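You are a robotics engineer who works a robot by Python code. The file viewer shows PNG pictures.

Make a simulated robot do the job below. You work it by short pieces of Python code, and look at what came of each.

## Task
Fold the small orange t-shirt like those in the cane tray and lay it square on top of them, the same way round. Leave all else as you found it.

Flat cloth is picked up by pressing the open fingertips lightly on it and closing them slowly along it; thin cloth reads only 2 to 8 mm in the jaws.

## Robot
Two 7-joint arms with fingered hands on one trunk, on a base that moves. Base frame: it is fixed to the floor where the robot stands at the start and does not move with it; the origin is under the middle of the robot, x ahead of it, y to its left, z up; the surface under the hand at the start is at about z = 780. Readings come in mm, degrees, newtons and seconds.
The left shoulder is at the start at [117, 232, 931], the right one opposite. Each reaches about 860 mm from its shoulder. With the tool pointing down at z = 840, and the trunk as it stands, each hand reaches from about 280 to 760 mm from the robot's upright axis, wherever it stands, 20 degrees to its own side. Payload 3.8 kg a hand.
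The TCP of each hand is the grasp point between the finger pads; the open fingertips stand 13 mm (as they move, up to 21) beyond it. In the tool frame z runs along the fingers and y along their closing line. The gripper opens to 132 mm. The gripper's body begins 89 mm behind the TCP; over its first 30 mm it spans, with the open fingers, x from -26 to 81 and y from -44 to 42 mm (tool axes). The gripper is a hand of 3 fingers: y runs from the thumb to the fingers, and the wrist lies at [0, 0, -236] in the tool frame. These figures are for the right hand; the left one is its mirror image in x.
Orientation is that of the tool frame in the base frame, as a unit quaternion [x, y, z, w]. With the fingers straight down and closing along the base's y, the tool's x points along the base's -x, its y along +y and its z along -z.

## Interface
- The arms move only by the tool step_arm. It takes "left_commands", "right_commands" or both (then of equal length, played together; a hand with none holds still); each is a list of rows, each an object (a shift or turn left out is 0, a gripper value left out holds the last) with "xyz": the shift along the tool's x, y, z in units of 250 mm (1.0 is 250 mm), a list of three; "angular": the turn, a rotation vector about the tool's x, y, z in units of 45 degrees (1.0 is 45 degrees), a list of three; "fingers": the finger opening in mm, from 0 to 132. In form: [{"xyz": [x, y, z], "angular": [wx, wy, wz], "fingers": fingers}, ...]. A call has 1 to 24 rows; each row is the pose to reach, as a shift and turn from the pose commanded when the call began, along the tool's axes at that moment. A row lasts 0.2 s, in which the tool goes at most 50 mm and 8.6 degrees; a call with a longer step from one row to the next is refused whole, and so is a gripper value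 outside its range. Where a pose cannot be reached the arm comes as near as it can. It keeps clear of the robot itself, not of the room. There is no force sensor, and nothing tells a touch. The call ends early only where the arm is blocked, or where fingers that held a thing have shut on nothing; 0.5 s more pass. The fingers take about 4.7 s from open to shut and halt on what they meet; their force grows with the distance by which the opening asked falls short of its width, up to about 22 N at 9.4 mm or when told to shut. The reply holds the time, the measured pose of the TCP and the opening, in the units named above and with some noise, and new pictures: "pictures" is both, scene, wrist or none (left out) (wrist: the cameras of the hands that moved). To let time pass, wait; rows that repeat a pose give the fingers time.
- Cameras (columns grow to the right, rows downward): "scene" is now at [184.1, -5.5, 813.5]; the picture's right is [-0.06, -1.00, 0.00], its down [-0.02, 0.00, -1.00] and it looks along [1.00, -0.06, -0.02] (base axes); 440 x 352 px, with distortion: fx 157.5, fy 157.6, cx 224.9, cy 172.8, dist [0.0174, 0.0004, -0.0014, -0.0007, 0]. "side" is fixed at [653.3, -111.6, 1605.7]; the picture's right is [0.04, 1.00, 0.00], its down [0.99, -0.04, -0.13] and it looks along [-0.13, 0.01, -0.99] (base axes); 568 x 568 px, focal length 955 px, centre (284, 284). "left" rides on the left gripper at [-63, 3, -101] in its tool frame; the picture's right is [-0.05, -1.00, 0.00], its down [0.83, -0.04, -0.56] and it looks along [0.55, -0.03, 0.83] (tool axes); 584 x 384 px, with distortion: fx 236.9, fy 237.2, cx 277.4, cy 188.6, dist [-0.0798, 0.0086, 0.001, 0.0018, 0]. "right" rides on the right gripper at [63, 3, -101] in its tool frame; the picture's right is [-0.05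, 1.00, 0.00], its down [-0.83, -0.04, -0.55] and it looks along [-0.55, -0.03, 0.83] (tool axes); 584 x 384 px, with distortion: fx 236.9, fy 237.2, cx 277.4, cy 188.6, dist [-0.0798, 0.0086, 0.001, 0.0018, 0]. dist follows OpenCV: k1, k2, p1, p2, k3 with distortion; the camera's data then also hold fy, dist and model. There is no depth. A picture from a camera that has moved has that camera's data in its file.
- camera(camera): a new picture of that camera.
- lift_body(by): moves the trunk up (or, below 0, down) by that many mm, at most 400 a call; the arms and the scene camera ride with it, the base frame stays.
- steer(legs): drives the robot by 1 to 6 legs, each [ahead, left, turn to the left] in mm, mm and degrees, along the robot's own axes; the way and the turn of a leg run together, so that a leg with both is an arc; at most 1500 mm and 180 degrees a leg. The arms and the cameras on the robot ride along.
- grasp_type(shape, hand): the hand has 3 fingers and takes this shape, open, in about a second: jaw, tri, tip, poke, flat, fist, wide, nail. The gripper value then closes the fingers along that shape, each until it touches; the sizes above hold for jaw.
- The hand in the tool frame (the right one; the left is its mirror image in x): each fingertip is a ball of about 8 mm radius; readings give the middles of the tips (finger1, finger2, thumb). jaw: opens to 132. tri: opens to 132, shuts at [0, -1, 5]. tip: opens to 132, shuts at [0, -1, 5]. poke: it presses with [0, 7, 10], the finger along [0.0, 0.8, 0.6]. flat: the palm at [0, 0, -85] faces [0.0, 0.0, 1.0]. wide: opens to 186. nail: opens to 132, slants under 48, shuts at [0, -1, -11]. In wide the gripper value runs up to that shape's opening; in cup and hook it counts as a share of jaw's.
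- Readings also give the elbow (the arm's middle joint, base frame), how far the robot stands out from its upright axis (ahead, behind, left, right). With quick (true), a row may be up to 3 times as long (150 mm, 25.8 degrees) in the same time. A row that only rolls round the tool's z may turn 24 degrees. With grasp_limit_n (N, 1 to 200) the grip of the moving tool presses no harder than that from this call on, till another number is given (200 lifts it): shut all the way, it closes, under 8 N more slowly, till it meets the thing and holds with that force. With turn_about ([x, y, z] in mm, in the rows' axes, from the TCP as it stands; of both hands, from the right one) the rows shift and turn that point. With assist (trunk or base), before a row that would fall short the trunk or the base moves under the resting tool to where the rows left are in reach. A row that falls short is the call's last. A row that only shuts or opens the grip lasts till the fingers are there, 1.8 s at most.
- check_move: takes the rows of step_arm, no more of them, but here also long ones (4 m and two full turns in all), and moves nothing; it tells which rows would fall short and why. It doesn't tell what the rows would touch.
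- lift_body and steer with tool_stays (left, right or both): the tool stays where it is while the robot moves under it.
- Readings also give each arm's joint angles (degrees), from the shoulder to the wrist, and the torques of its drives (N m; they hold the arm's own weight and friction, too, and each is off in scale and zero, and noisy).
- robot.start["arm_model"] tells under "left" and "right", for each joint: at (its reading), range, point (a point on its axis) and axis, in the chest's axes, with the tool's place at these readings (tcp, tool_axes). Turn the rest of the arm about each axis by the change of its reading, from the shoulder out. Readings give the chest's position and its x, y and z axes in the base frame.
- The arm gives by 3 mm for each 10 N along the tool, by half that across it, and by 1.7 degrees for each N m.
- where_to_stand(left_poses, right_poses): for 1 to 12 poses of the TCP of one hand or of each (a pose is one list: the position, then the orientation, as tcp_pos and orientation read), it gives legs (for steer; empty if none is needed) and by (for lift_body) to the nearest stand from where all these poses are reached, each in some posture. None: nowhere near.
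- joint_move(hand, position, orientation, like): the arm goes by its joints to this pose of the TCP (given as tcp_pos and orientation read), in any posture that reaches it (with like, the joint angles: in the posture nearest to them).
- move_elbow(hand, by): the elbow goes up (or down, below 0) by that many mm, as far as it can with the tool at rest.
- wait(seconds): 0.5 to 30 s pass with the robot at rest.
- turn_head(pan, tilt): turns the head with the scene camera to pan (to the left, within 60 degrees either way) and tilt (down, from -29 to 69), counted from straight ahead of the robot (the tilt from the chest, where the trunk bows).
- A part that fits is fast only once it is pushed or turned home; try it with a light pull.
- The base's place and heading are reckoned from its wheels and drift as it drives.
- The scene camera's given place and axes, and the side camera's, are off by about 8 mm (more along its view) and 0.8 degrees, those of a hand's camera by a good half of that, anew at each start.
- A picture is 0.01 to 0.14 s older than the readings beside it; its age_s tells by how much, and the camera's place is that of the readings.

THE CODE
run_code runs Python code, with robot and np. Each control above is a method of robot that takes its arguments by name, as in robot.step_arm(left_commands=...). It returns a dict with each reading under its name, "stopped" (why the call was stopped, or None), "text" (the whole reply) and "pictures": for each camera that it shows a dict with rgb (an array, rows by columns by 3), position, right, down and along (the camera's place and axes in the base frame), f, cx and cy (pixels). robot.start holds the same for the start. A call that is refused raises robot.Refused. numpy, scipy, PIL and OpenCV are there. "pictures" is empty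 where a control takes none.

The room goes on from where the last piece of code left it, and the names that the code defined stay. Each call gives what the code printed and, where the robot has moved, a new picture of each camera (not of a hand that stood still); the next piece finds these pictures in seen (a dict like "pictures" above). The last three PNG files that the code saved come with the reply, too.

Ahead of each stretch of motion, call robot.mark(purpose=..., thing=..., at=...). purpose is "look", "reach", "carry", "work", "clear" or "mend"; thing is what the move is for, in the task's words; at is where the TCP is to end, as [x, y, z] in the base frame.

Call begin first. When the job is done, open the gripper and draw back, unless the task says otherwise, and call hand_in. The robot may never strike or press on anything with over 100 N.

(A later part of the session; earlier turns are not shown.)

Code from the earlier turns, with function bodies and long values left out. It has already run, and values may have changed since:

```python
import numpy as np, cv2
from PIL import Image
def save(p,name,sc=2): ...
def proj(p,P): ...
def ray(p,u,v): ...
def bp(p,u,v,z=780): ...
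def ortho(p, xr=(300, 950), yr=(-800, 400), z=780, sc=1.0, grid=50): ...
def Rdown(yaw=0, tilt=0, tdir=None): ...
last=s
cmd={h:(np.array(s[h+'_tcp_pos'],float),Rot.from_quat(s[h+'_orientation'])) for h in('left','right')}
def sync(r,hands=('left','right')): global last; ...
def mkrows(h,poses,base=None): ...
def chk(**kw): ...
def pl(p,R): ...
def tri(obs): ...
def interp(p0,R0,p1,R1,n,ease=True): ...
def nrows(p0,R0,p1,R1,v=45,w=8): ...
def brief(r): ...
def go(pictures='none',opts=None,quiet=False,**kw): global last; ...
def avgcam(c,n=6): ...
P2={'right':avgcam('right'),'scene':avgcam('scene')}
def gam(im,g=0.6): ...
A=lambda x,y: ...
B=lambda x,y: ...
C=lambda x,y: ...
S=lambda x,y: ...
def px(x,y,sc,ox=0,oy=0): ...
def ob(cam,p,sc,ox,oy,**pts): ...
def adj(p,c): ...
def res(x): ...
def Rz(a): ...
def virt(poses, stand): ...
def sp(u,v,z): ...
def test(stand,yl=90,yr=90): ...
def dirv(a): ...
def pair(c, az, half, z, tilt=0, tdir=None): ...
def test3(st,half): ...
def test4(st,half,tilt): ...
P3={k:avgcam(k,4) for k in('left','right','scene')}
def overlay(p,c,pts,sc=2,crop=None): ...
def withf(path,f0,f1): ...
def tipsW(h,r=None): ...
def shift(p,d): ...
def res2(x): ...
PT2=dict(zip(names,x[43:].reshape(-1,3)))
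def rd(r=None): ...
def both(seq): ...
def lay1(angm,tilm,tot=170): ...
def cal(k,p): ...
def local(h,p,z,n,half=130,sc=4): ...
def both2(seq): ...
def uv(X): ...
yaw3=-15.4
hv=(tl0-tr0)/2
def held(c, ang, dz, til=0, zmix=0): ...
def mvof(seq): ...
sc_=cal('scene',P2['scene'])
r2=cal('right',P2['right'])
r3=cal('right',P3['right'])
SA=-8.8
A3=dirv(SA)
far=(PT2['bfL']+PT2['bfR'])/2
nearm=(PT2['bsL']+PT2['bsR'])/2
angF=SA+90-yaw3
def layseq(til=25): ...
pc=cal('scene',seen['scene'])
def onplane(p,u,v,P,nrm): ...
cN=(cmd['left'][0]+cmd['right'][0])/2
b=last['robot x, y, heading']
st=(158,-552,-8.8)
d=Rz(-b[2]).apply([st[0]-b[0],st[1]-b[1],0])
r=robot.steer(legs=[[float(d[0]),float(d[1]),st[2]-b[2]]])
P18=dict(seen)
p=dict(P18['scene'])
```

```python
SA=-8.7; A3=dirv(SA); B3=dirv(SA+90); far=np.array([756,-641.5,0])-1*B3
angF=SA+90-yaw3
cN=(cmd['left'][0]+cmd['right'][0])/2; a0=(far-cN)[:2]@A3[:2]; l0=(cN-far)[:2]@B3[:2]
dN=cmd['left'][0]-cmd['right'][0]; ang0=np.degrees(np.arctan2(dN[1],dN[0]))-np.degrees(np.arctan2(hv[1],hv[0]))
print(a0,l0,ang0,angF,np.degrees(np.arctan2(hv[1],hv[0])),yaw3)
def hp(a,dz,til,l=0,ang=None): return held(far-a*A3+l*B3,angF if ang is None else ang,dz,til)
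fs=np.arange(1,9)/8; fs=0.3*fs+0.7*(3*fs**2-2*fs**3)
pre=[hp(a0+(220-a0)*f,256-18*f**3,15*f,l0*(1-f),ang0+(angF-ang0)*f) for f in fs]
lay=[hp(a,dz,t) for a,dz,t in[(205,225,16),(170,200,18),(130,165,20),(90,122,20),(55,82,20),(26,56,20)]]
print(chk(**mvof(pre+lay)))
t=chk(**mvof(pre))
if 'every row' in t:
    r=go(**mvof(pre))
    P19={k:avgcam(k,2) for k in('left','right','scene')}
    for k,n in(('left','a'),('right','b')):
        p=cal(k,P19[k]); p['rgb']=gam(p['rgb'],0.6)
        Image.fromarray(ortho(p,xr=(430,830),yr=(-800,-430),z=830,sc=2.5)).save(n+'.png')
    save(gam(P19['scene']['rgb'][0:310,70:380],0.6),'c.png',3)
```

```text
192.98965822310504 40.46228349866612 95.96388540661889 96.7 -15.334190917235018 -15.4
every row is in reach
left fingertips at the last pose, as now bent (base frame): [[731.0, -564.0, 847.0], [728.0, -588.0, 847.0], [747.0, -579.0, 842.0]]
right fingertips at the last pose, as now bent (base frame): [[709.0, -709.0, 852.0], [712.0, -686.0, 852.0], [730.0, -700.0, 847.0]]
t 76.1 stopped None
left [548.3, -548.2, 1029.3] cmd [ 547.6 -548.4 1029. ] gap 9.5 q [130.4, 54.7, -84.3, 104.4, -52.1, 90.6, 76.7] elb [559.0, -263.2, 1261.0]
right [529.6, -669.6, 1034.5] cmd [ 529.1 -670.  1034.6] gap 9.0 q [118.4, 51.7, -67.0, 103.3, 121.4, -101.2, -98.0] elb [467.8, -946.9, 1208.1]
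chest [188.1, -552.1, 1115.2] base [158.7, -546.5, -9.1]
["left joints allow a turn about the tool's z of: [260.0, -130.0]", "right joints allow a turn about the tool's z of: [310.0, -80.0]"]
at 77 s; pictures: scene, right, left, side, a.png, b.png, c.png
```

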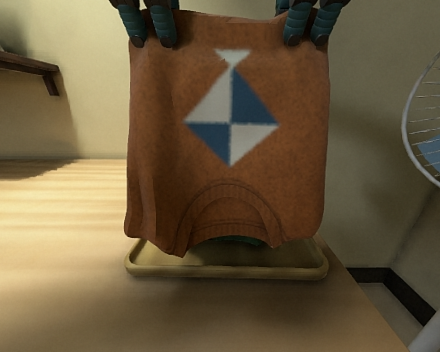

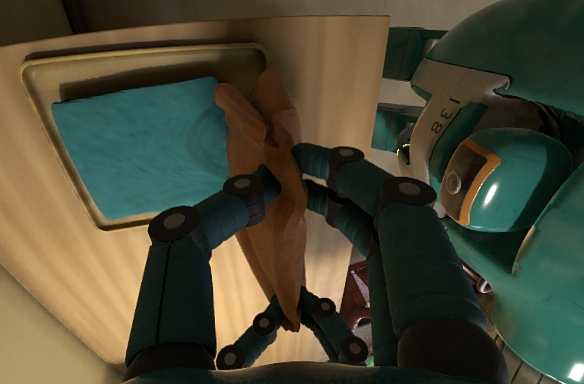

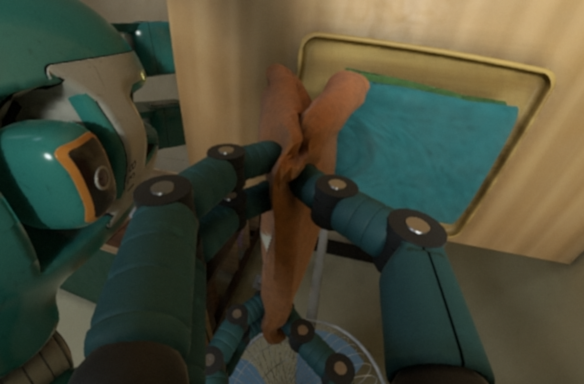

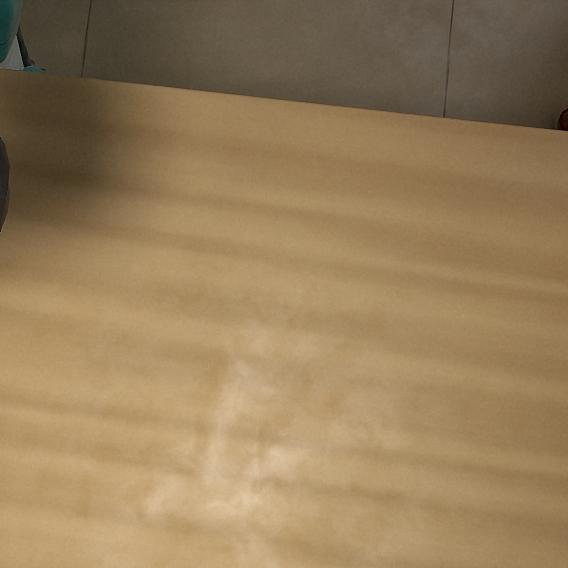

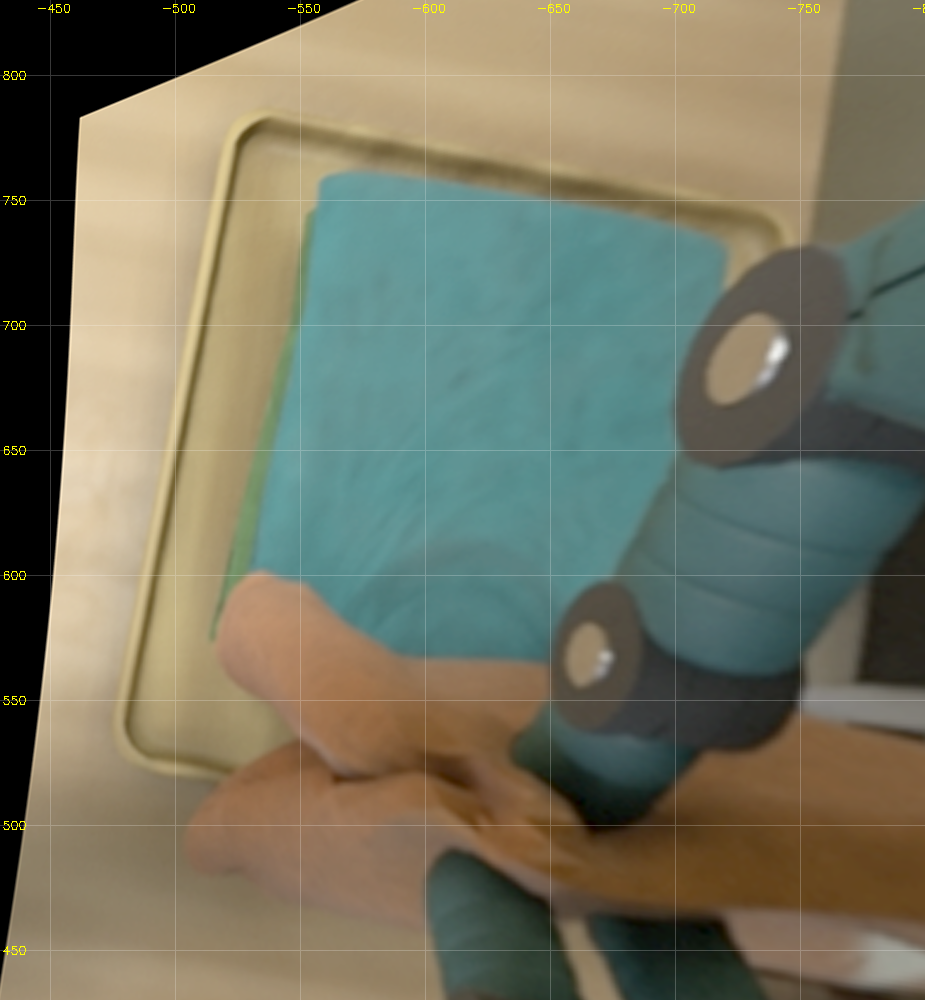

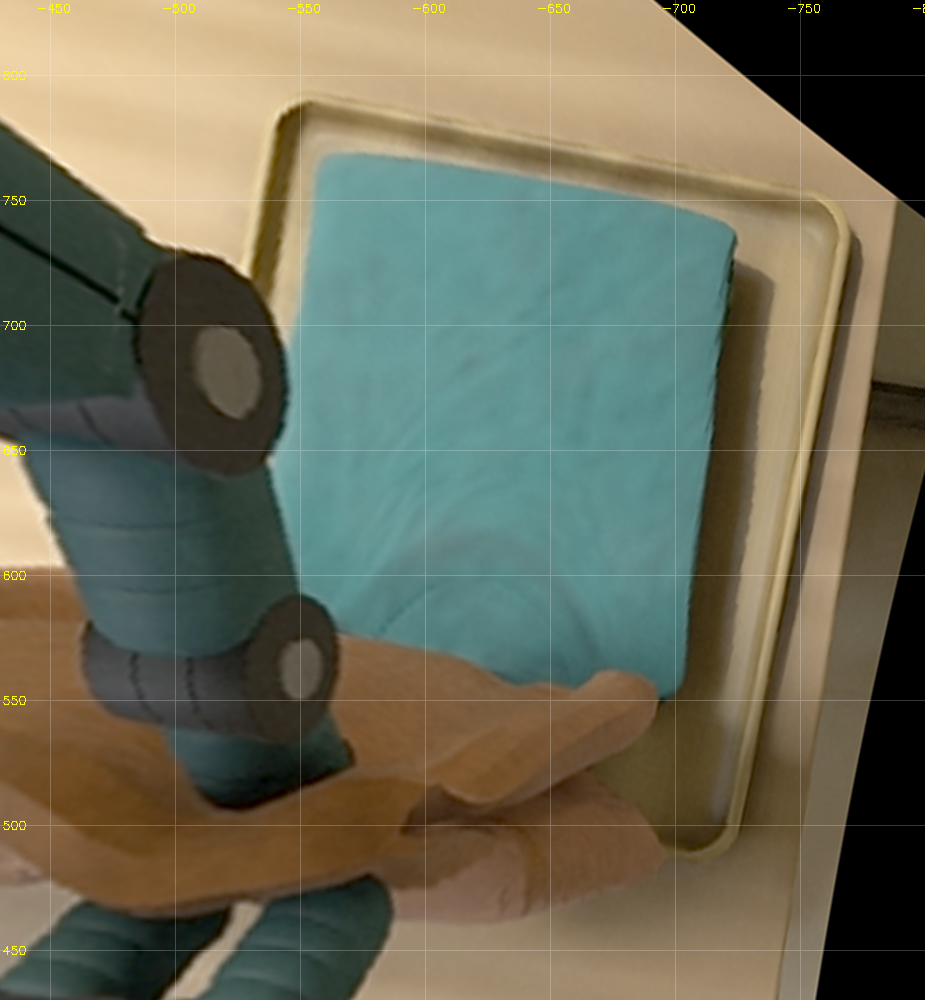

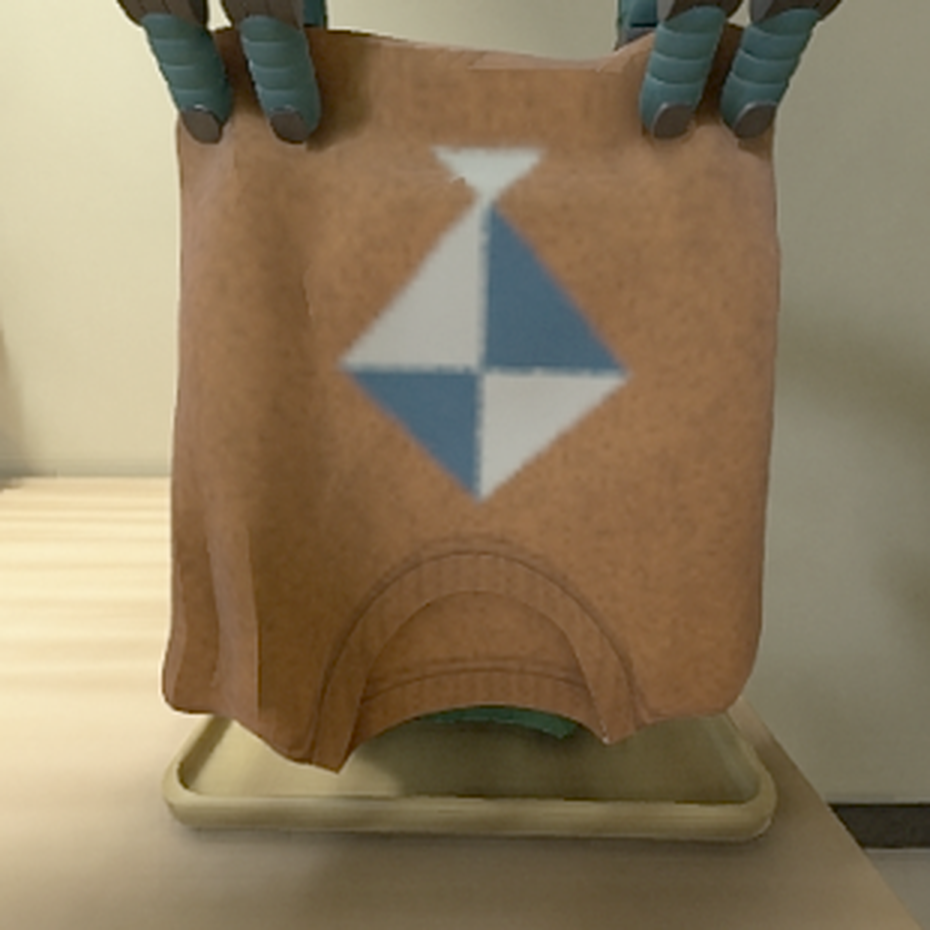

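```python
lay=[hp(a,dz,t) for a,dz,t in[(221,232,16),(221,223,17),(217,217,18),(205,215,19),(188,212,20),(168,204,21),(147,189,22),(125,168,22),(103,145,22),(83,123,22),(64,102,22),(48,85,22),(36,72,22),(29,63,22),(26,59,22)]]
t=chk(**mvof(lay)); print(t)
if 'every row' in t:
    r=go(**mvof(lay)); rd()
    P20={k:avgcam(k,3) for k in('left','right','scene')}
    save(gam(P20['left']['rgb'][20:330,30:400],0.55),'a.png',3)
    save(gam(P20['right']['rgb'][20:330,190:560],0.55),'b.png',3)
    save(gam(P20['scene']['rgb'][130:300,110:350],0.6),'c.png',5)
```

```text
every row is in reach
left fingertips at the last pose, as now bent (base frame): [[731.0, -564.0, 850.0], [727.0, -588.0, 850.0], [747.0, -579.0, 845.0]]
right fingertips at the last pose, as now bent (base frame): [[709.0, -709.0, 855.0], [711.0, -685.0, 856.0], [729.0, -700.0, 850.0]]
t 85.2 stopped None
left [739.2, -577.5, 850.5] cmd [ 739.4 -577.8  850. ] gap 9.5 q [110.9, 19.3, -92.1, 26.5, -63.4, 99.9, 30.1] elb [577.9, -428.9, 1108.8]
right [720.3, -698.8, 855.3] cmd [ 720.9 -699.4  855.6] gap 8.7 q [109.2, 17.5, -81.0, 23.8, 105.5, -103.4, -151.0] elb [518.8, -784.1, 1102.1]
chest [187.7, -552.1, 1115.6] base [158.6, -546.5, -9.1]
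["left joints allow a turn about the tool's z of: [200.0, -140.0]", "right joints allow a turn about the tool's z of: [320.0, -20.0]"]
left dz 0.5 z 850.5 gap 9.5 tips [[-12.5, 10.6, 3.7], [11.3, 9.9, 4.4], [-0.4, -7.4, 2.6]] tq [15.03, 4.46, 3.07, -1.25, -0.1, 0.37, -0.01]
right dz -0.3 z 855.3 gap 8.7 tips [[12.0, 9.8, 4.6], [-11.9, 11.0, 4.3], [0.4, -8.3, 2.1]] tq [19.79, 5.29, 2.55, -0.58, 0.0, -0.12, 0.03]
at 85 s; pictures: scene, right, left, side, a.png, b.png, c.png
```

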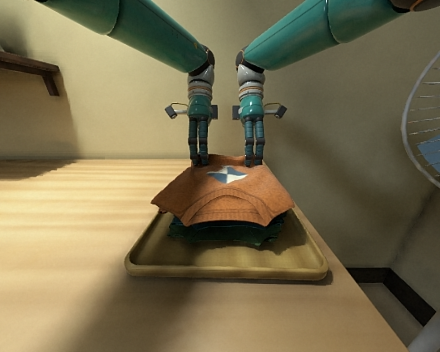

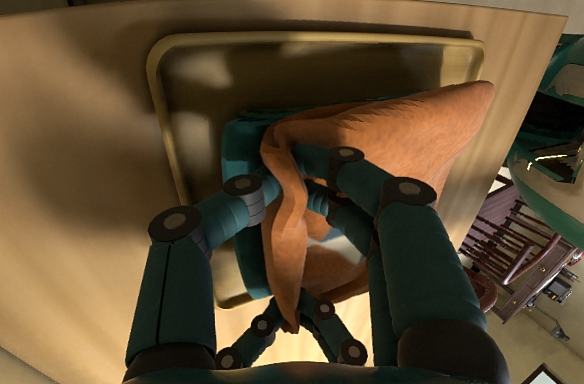

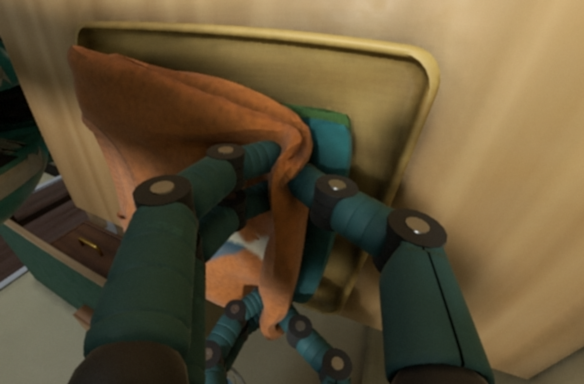

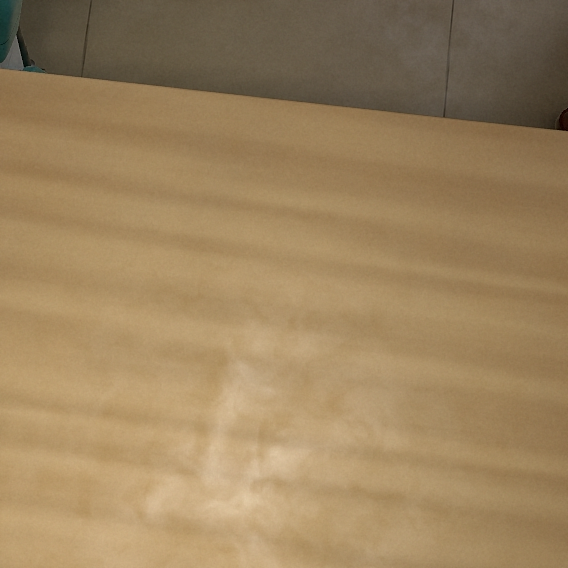

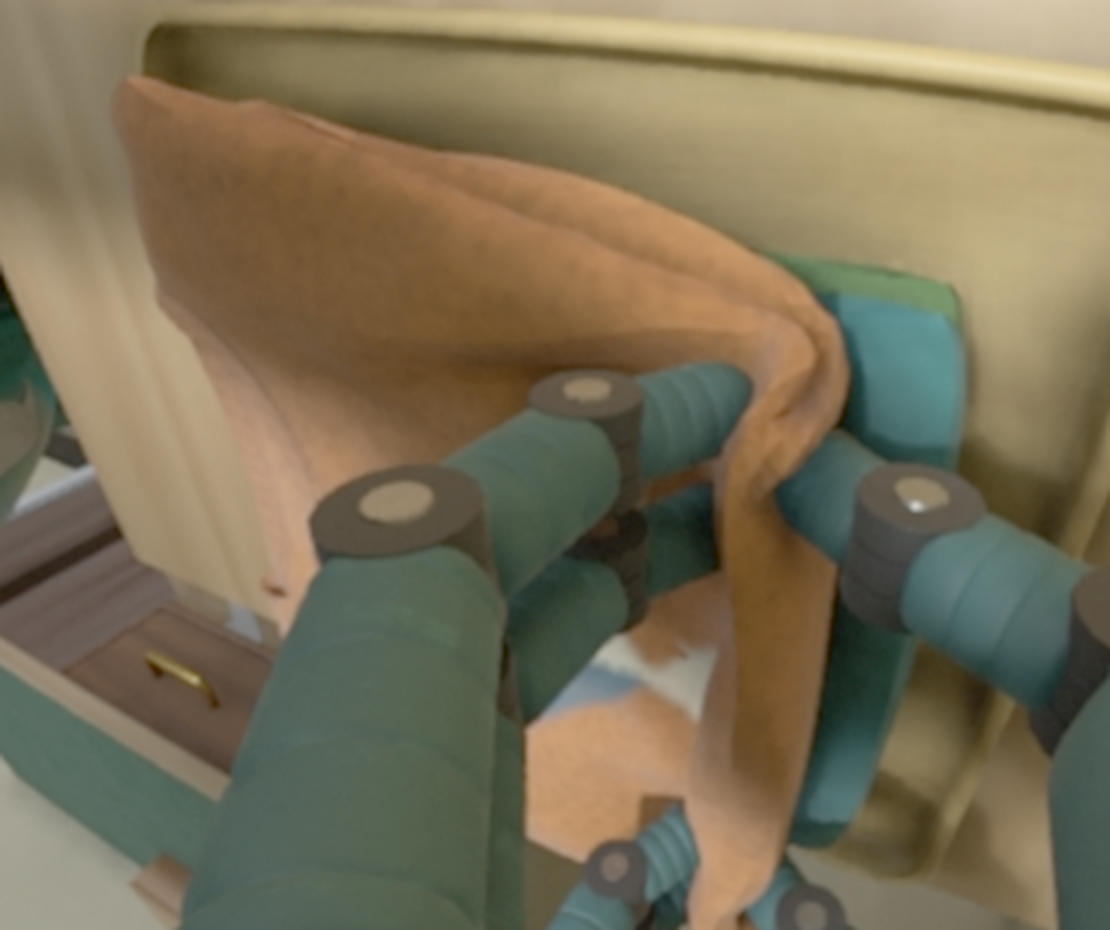

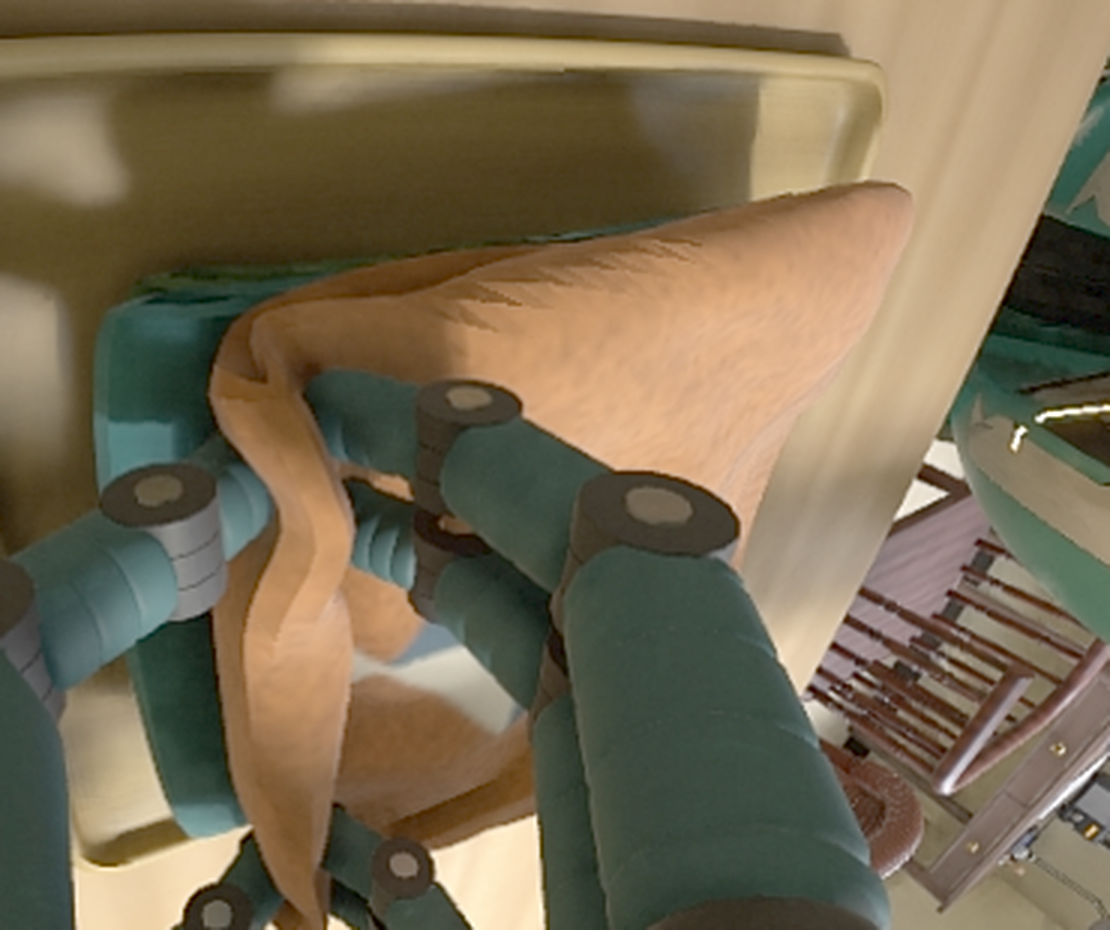

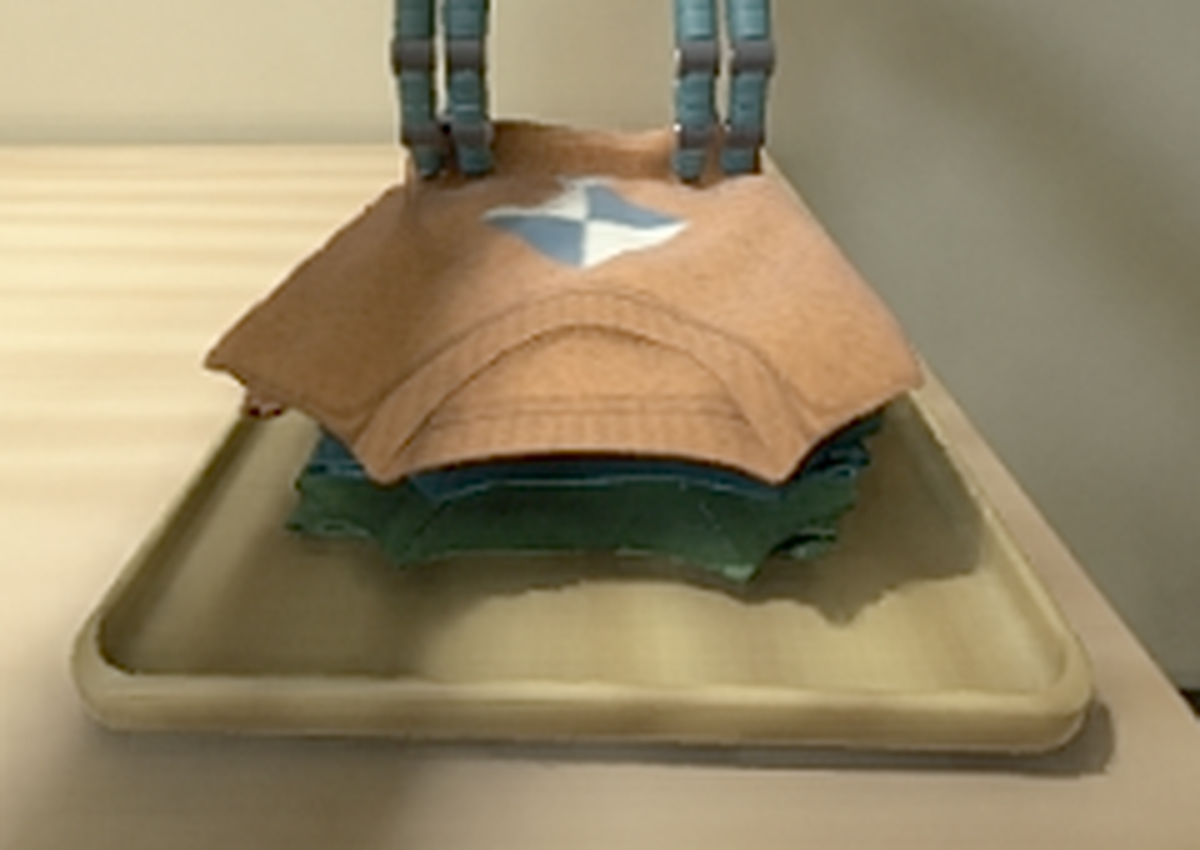

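```python
pl_=cal('left',P20['left']); pr_=cal('right',P20['right']); pc=cal('scene',P20['scene'])
L_=lambda x,y:(pl_,)+px(x,y,3,30,20)
R_=lambda x,y:(pr_,)+px(x,y,3,190,20)
S_=lambda x,y:(pc,)+px(x,y,5,110,130)
F0=np.array([756,-641.5,0])
def al(X): X=np.asarray(X); return 'a %.0f l %.0f z %.0f'%((F0-X)[:2]@A3[:2],(X-F0)[:2]@B3[:2],X[2])
for n,o in dict(shL=[L_(128,78),S_(206,362)],shR=[R_(905,190),S_(922,380)],colL=[L_(158,298),S_(383,484)],hemL=[L_(245,100),S_(247,412)],trayNL=[L_(150,25),S_(85,665)],trayNR=[R_(878,68),S_(1085,685)]).items():
    X,e=tri(o); print(n,X,al(X),e)
print('colR',al(bp(*S_(778,484),832)))
for n,o in dict(bcL=S_(432,497),bcR=S_(772,497),bsL=S_(318,428),bsR=S_(884,415)).items(): print(n,al(bp(*o,821)))
print('bfL',al(bp(*L_(955,315),818)),'bfR',al(bp(*R_(100,315),824)))
for x,y in[(560,168),(700,220),(800,280),(845,360)]: print('left hem-half edge',al(bp(*L_(x,y),830)))
for x,y in[(600,240),(400,262),(280,295),(215,370)]: print('right edge',al(bp(*R_(x,y),836)))
```

```text
shL [ 591. -498.  841.] a 185 l 117 z 841 [[0.8, 1.0], [-0.5, -0.1]]
shR [ 543. -708.  843.] a 200 l -98 z 843 [[2.0, -2.3], [-1.4, 0.1]]
colL [ 541. -552.  828.] a 226 l 56 z 828 [[1.5, 2.8], [-2.0, 0.3]]
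hemL [ 597. -505.  818.] a 178 l 111 z 818 [[0.8, 1.2], [-0.6, -0.0]]
trayNL [ 529. -476.  793.] a 249 l 129 z 793 [[1.3, 1.6], [-1.3, -0.1]]
trayNR [ 483. -724.  792.] a 257 l -123 z 792 [[1.3, -1.4], [-1.3, 0.0]]
colR a 231 l -51 z 832
bcL a 222 l 41 z 821
bcR a 224 l -52 z 821
bsL a 191 l 82 z 821
bsR a 187 l -96 z 821
bfL a 4 l 84 z 818 bfR a 2 l -87 z 824
left hem-half edge a 78 l 103 z 830
left hem-half edge a 49 l 97 z 830
left hem-half edge a 30 l 89 z 830
left hem-half edge a 20 l 76 z 830
right edge a 106 l -90 z 836
right edge a 58 l -92 z 836
right edge a 33 l -89 z 836
right edge a 20 l -77 z 836
at 85 s; pictures: none, as the robot has not moved
```

```python
WA=-9.0; Vw=dirv(WA); Uw=dirv(WA+90); W0=np.array([580,-100,0.])
def wp(u,v,z): return W0+u*Uw+v*Vw+np.array([0,0,z])
def duo(u,v,z,half=61.5,til=0,dzr=5.6):
    # left hand far, right hand near, closing along the strip; til>0: fingers point toward +u
    R=Rdown(WA,til,WA+90)
    return (wp(u,v+half,z),R),(wp(u,v-half,z+dzr),R)
def tst(seq,st,name):
    m=mvof(seq); print(name,st,chk(left=virt(m['left'],st),right=virt(m['right'],st)).split('\n')[:-2])
start=[held(far-193*A3,angF,256,0),held(far-193*A3,45,240,0)]
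for st in[(143,-31,-9),(135,10,-9)]:
    Aseq=[duo(230,0,1000),duo(130,0,905,til=20),duo(28,0,810,til=20)]
    m=mvof(Aseq); s0=mvof(start)
    print('A',st,chk(left=s0['left']+virt(m['left'],st),right=s0['right']+virt(m['right'],st)).split('\n')[:-2])
    Bseq=[duo(0,0,900),duo(215,0,795,53),duo(100,0,900,53,-20),duo(0,0,1000,53,0),duo(-100,0,900,53,25),duo(-200,0,810,53,35),duo(-190,0,795)]
    m=mvof(Bseq)
    print('B',st,chk(left=s0['left']+virt(m['left'],st),right=s0['right']+virt(m['right'],st)).split('\n')[:-2])
```

```text
A (143, -31, -9) ['every row is in reach']
B (143, -31, -9) ['left hand would fall short: row 8, 9 (row 8: the arm is stretched; short by 108.0 mm and 8.0 degrees; the last pose is in reach with the trunk moved by -250.0 mm; with assist the robot looks for a place from which the rows are in reach)']
A (135, 10, -9) ['every row is in reach']
B (135, 10, -9) ['left hand would fall short: row 7, 8, 9 (row 7: the arm is stretched; short by 18.0 mm and 3.0 degrees; the last pose is in reach with the trunk moved by -250.0 mm; with assist the robot looks for a place from which the rows are in reach)']
at 85 s; pictures: scene, side
```

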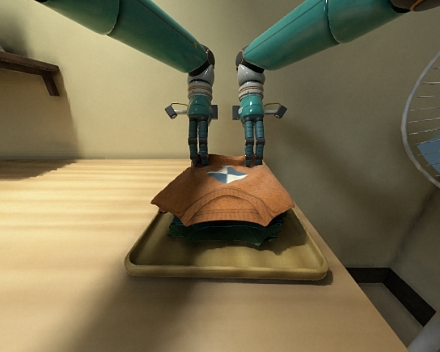

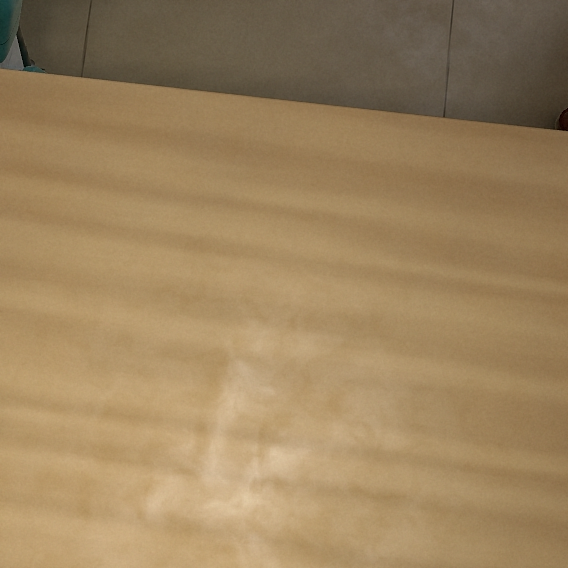

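```python
for st in[(160,-70,-9),(175,-70,-9),(160,-110,-9)]:
    Aseq=[duo(230,0,1000),duo(130,0,905,til=20),duo(28,0,810,til=20)]
    m=mvof(Aseq); s0=mvof(start)
    print('A',st,chk(left=s0['left']+virt(m['left'],st),right=s0['right']+virt(m['right'],st)).split('\n')[:-2])
    for til in(15,25):
        Bseq=[duo(0,0,900),duo(215,0,795,53),duo(100,0,900,53,-10),duo(0,0,1000,53,0),duo(-100,0,900,53,til/2),duo(-200,0,810,53,til),duo(-190,0,795)]
        m=mvof(Bseq)
        print('B',til,st,chk(left=s0['left']+virt(m['left'],st),right=s0['right']+virt(m['right'],st)).split('\n')[:-2])
```

```text
A (160, -70, -9) ['every row is in reach']
B 15 (160, -70, -9) ['every row is in reach']
B 25 (160, -70, -9) ['left hand would fall short: row 8 (row 8: the arm is stretched; short by 22.0 mm and 2.0 degrees; the last pose is in reach with the trunk moved by 50.0 mm; with assist the robot looks for a place from which the rows are in reach)']
A (175, -70, -9) ['every row is in reach']
B 15 (175, -70, -9) ['every row is in reach']
B 25 (175, -70, -9) ['left hand would fall short: row 8 (row 8: the arm is stretched; short by 16.0 mm and 1.0 degrees; the last pose is in reach with the trunk moved by 50.0 mm; with assist the robot looks for a place from which the rows are in reach)']
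A (160, -110, -9) ['every row is in reach']
B 15 (160, -110, -9) ['every row is in reach']
B 25 (160, -110, -9) ['every row is in reach']
at 85 s; pictures: scene, side
```

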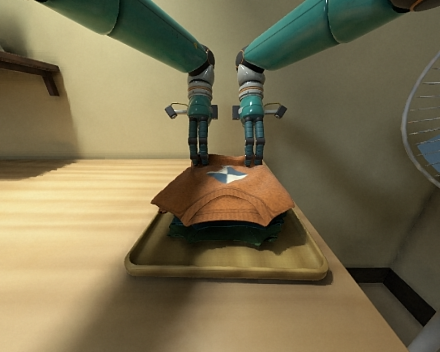

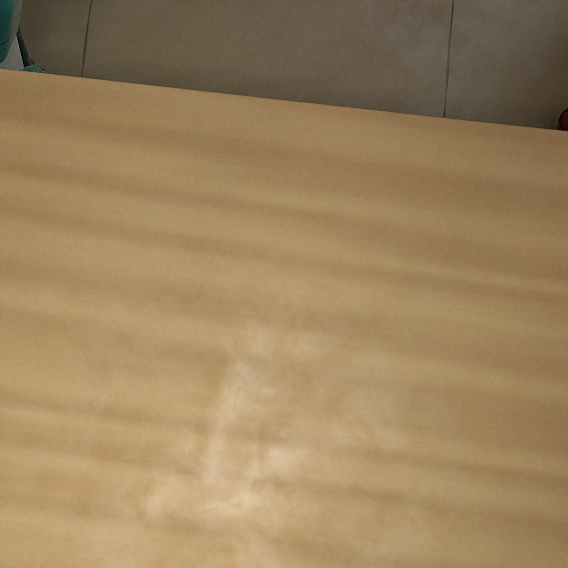

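```python
robot.mark(purpose="mend",thing="the orange t-shirt, whose side flap rolled out: back to the table",at=wp(28,-61,815).round().tolist())
up=[hp(a,dz,t) for a,dz,t in[(28,64,22),(36,77,21),(51,97,19),(71,122,16),(93,148,13),(115,174,10),(136,199,7),(155,222,4),(170,241,2),(180,253,1),(184,258,0)]]
t=chk(**mvof(up)); print(t.split('\n')[0])
if 'every row' in t:
    r=go(**mvof(up),pictures='scene'); save(gam(r['pictures']['scene']['rgb'][0:310,70:380],0.6),'a.png',2)
    b=last['robot x, y, heading']; st=(155,-85,-9)
    d=Rz(-b[2]).apply([st[0]-b[0],st[1]-b[1],0]); print(d)
    if min(r['left_finger_gap'],r['right_finger_gap'])>5:
        r=robot.steer(legs=[[float(d[0]),float(d[1]),st[2]-b[2]]]); sync(r); brief(r)
```

```text
every row is in reach
t 87.9 stopped None
left [583.3, -553.2, 1049.0] cmd [ 583.2 -553.9 1049. ] gap 9.2 q [135.5, 56.5, -85.4, 107.5, -62.0, 87.2, 78.9] elb [544.9, -257.0, 1285.9]
right [564.9, -675.7, 1054.1] cmd [ 564.7 -675.5 1054.6] gap 8.7 q [125.0, 54.4, -70.6, 106.6, 112.4, -96.8, -98.2] elb [453.2, -949.1, 1244.1]
chest [187.7, -552.0, 1116.2] base [158.6, -546.5, -9.1]
["left joints allow a turn about the tool's z of: [260.0, -110.0]", "right joints allow a turn about the tool's z of: [290.0, -80.0]"]
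[-76.54463774 455.12210277   0.        ]
t 92.9 stopped None
left [579.1, -96.5, 1048.6] cmd [ 579.1  -96.5 1048.6] gap 9.2 q [135.4, 56.4, -85.4, 107.4, -61.9, 87.2, 79.0] elb [539.0, 199.7, 1286.0]
right [561.0, -218.2, 1054.0] cmd [ 561.  -218.2 1054. ] gap 8.7 q [125.0, 54.3, -70.6, 106.6, 112.5, -96.8, -98.2] elb [450.9, -493.1, 1244.1]
chest [183.3, -96.8, 1116.2] base [154.7, -90.3, -8.7]
at 93 s; pictures: scene, right, left, side, a.png
```

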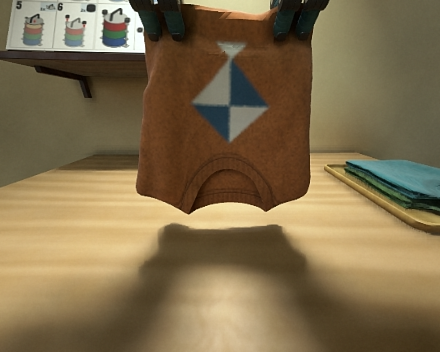

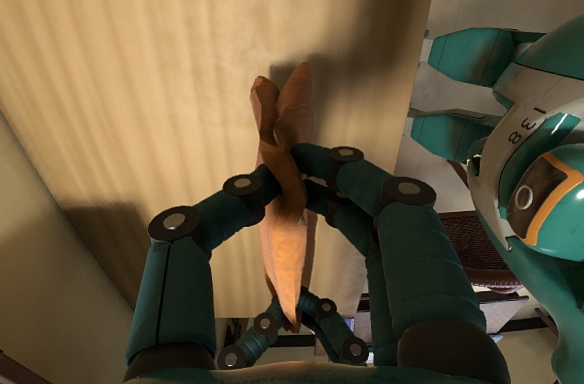

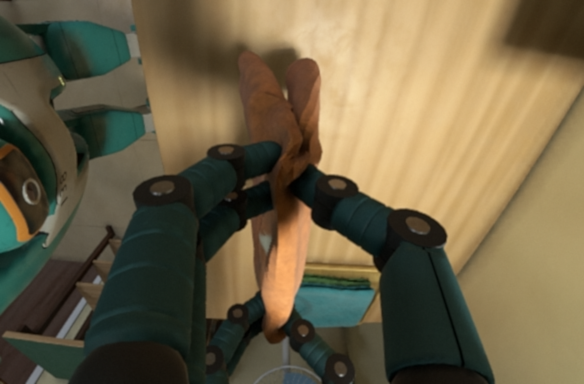

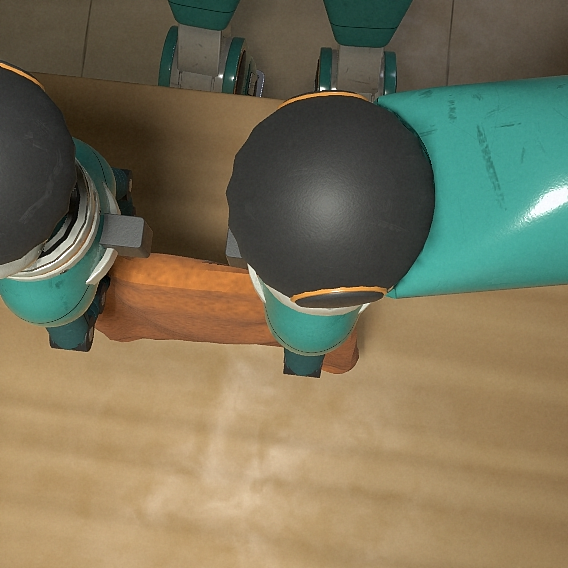

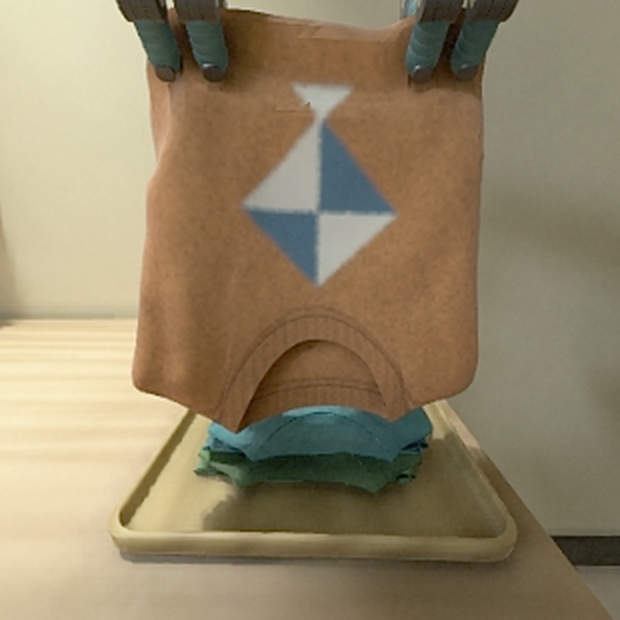

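```python
angW=WA-yaw3
cN=(cmd['left'][0]+cmd['right'][0])/2; dN=cmd['left'][0]-cmd['right'][0]
ang0=np.degrees(np.arctan2(dN[1],dN[0]))-np.degrees(np.arctan2(hv[1],hv[0]))
fs=np.arange(1,17)/16; fs=0.4*fs+0.6*(3*fs**2-2*fs**3)
c1=wp(225,0,0)
turn=[held(cN*(1-f)+c1*f,ang0+(angW-ang0)*f,258-44*f**2) for f in fs]
lay=[held(wp(u,0,0),angW,dz,t) for u,dz,t in[(224,207,2),(217,197,5),(205,187,8),(189,179,11),(170,172,14),(150,161,16),(129,143,18),(107,120,20),(86,95,20),(66,70,20),(49,48,20),(36,31,20),(29,21,20),(26,17,20)]]
t=chk(**mvof(turn[1::2]+lay)); print(t.split('\n')[:-2])
if 'every row' in t:
    r=go(**mvof(turn),quiet=True)
    if not r['stopped']:
        r=go(**mvof(lay)); rd()
```

```text
['every row is in reach']
t 100.7 stopped None
left [643.6, -83.8, 807.7] cmd [644.8 -83.9 808. ] gap 9.2 q [108.2, 35.3, -91.7, 90.5, -93.0, 91.2, -11.1] elb [587.9, 118.0, 1123.0]
right [522.5, -65.2, 813.4] cmd [523.3 -64.8 813.6] gap 9.0 q [120.0, 34.6, -103.9, 115.1, 82.2, -41.5, 18.5] elb [503.0, -405.1, 1181.9]
chest [182.7, -96.7, 1117.4] base [154.6, -90.1, -8.7]
["left joints allow a turn about the tool's z of: [160.0, -180.0]", "right joints allow a turn about the tool's z of: [160.0, -190.0]"]
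left dz -0.3 z 807.7 gap 9.2 tips [[-12.5, 10.6, 3.7], [12.4, 9.5, 3.6], [0.5, -8.0, 1.0]] tq [12.97, 3.45, 7.92, 0.74, -0.38, 0.31, -0.03]
right dz -0.2 z 813.4 gap 9.0 tips [[12.0, 9.8, 4.6], [-11.9, 11.5, 5.2], [0.4, -8.3, 2.1]] tq [15.1, 4.03, 5.66, 0.02, 0.0, 0.33, 0.03]
at 101 s; pictures: scene, right, left, side
```

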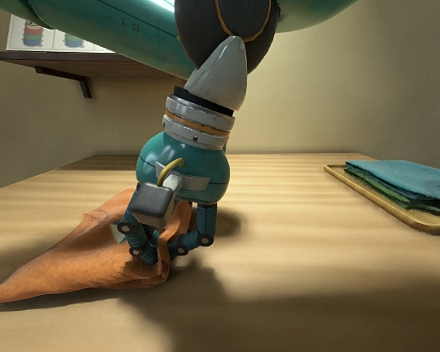

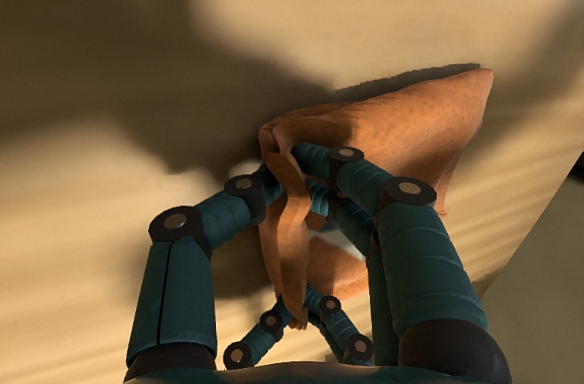

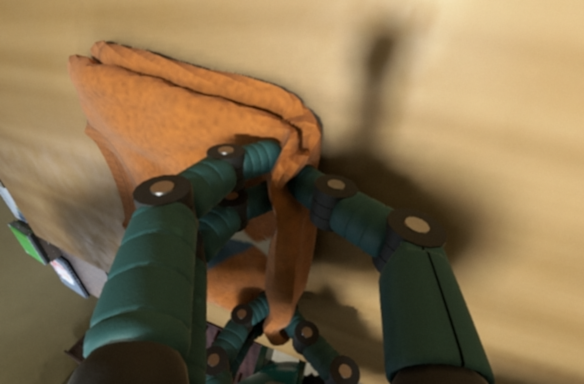

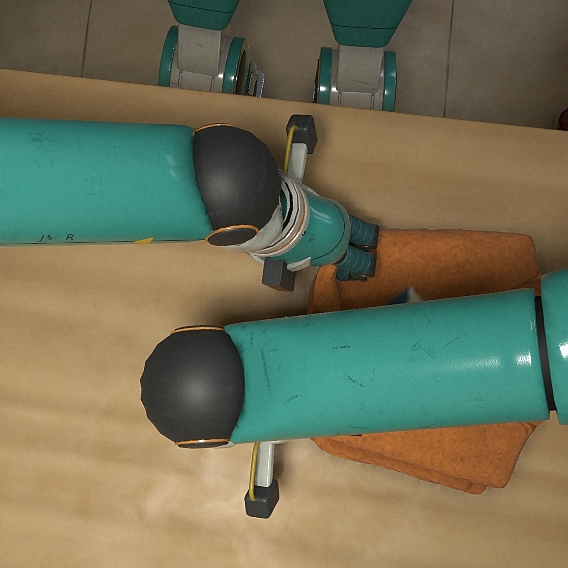

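```python
robot.mark(purpose="mend",thing="the orange t-shirt: take the collar to open the half fold",at=wp(205,-56,797).round().tolist())
seq=[(25,17,18,15),(22,17,15,21),(19,17,12,27),(17,18,9,33),(15,20,6,39),(14,25,4,44),(14,35,2,48),(16,50,0,50),(26,66,0,50),(50,78,0,48),(85,82,0,45),(122,80,0,42),(158,74,0,40),(186,65,0,40),(202,58,0,40),(208,55,0,40)]
m=mvof([held(wp(u,0,0),angW,dz,t) for u,dz,t,g in seq])
m={h:[q+(sq[3],) for q,sq in zip(v,seq)] for h,v in m.items()}
t=chk(**m); print(t.split('\n')[:-2])
if 'every row' in t:
    r=go(**m)
    P21={k:avgcam(k,4) for k in('left','right','scene')}
    local('left',P21['left'],790,'a.png',half=200,sc=2.7); local('right',P21['right'],794,'b.png',half=200,sc=2.7)
```

```text
['every row is in reach']
t 104.9 stopped None
left [672.7, 96.4, 846.1] cmd [673.3  95.9 846. ] gap 40.6 q [98.3, 77.1, -82.7, 108.2, -87.3, 75.8, -37.0] elb [511.0, 336.8, 1155.2]
right [550.3, 114.9, 852.2] cmd [551.8 115.  851.6] gap 39.8 q [129.2, -9.0, -93.8, 55.1, 111.4, -73.7, -3.1] elb [464.0, -162.0, 1162.0]
chest [182.7, -96.7, 1117.3] base [154.6, -90.2, -8.7]
["left joints allow a turn about the tool's z of: [130.0, -210.0]", "right joints allow a turn about the tool's z of: [190.0, -170.0]"]
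at 105 s; pictures: scene, right, left, side, a.png, b.png
```

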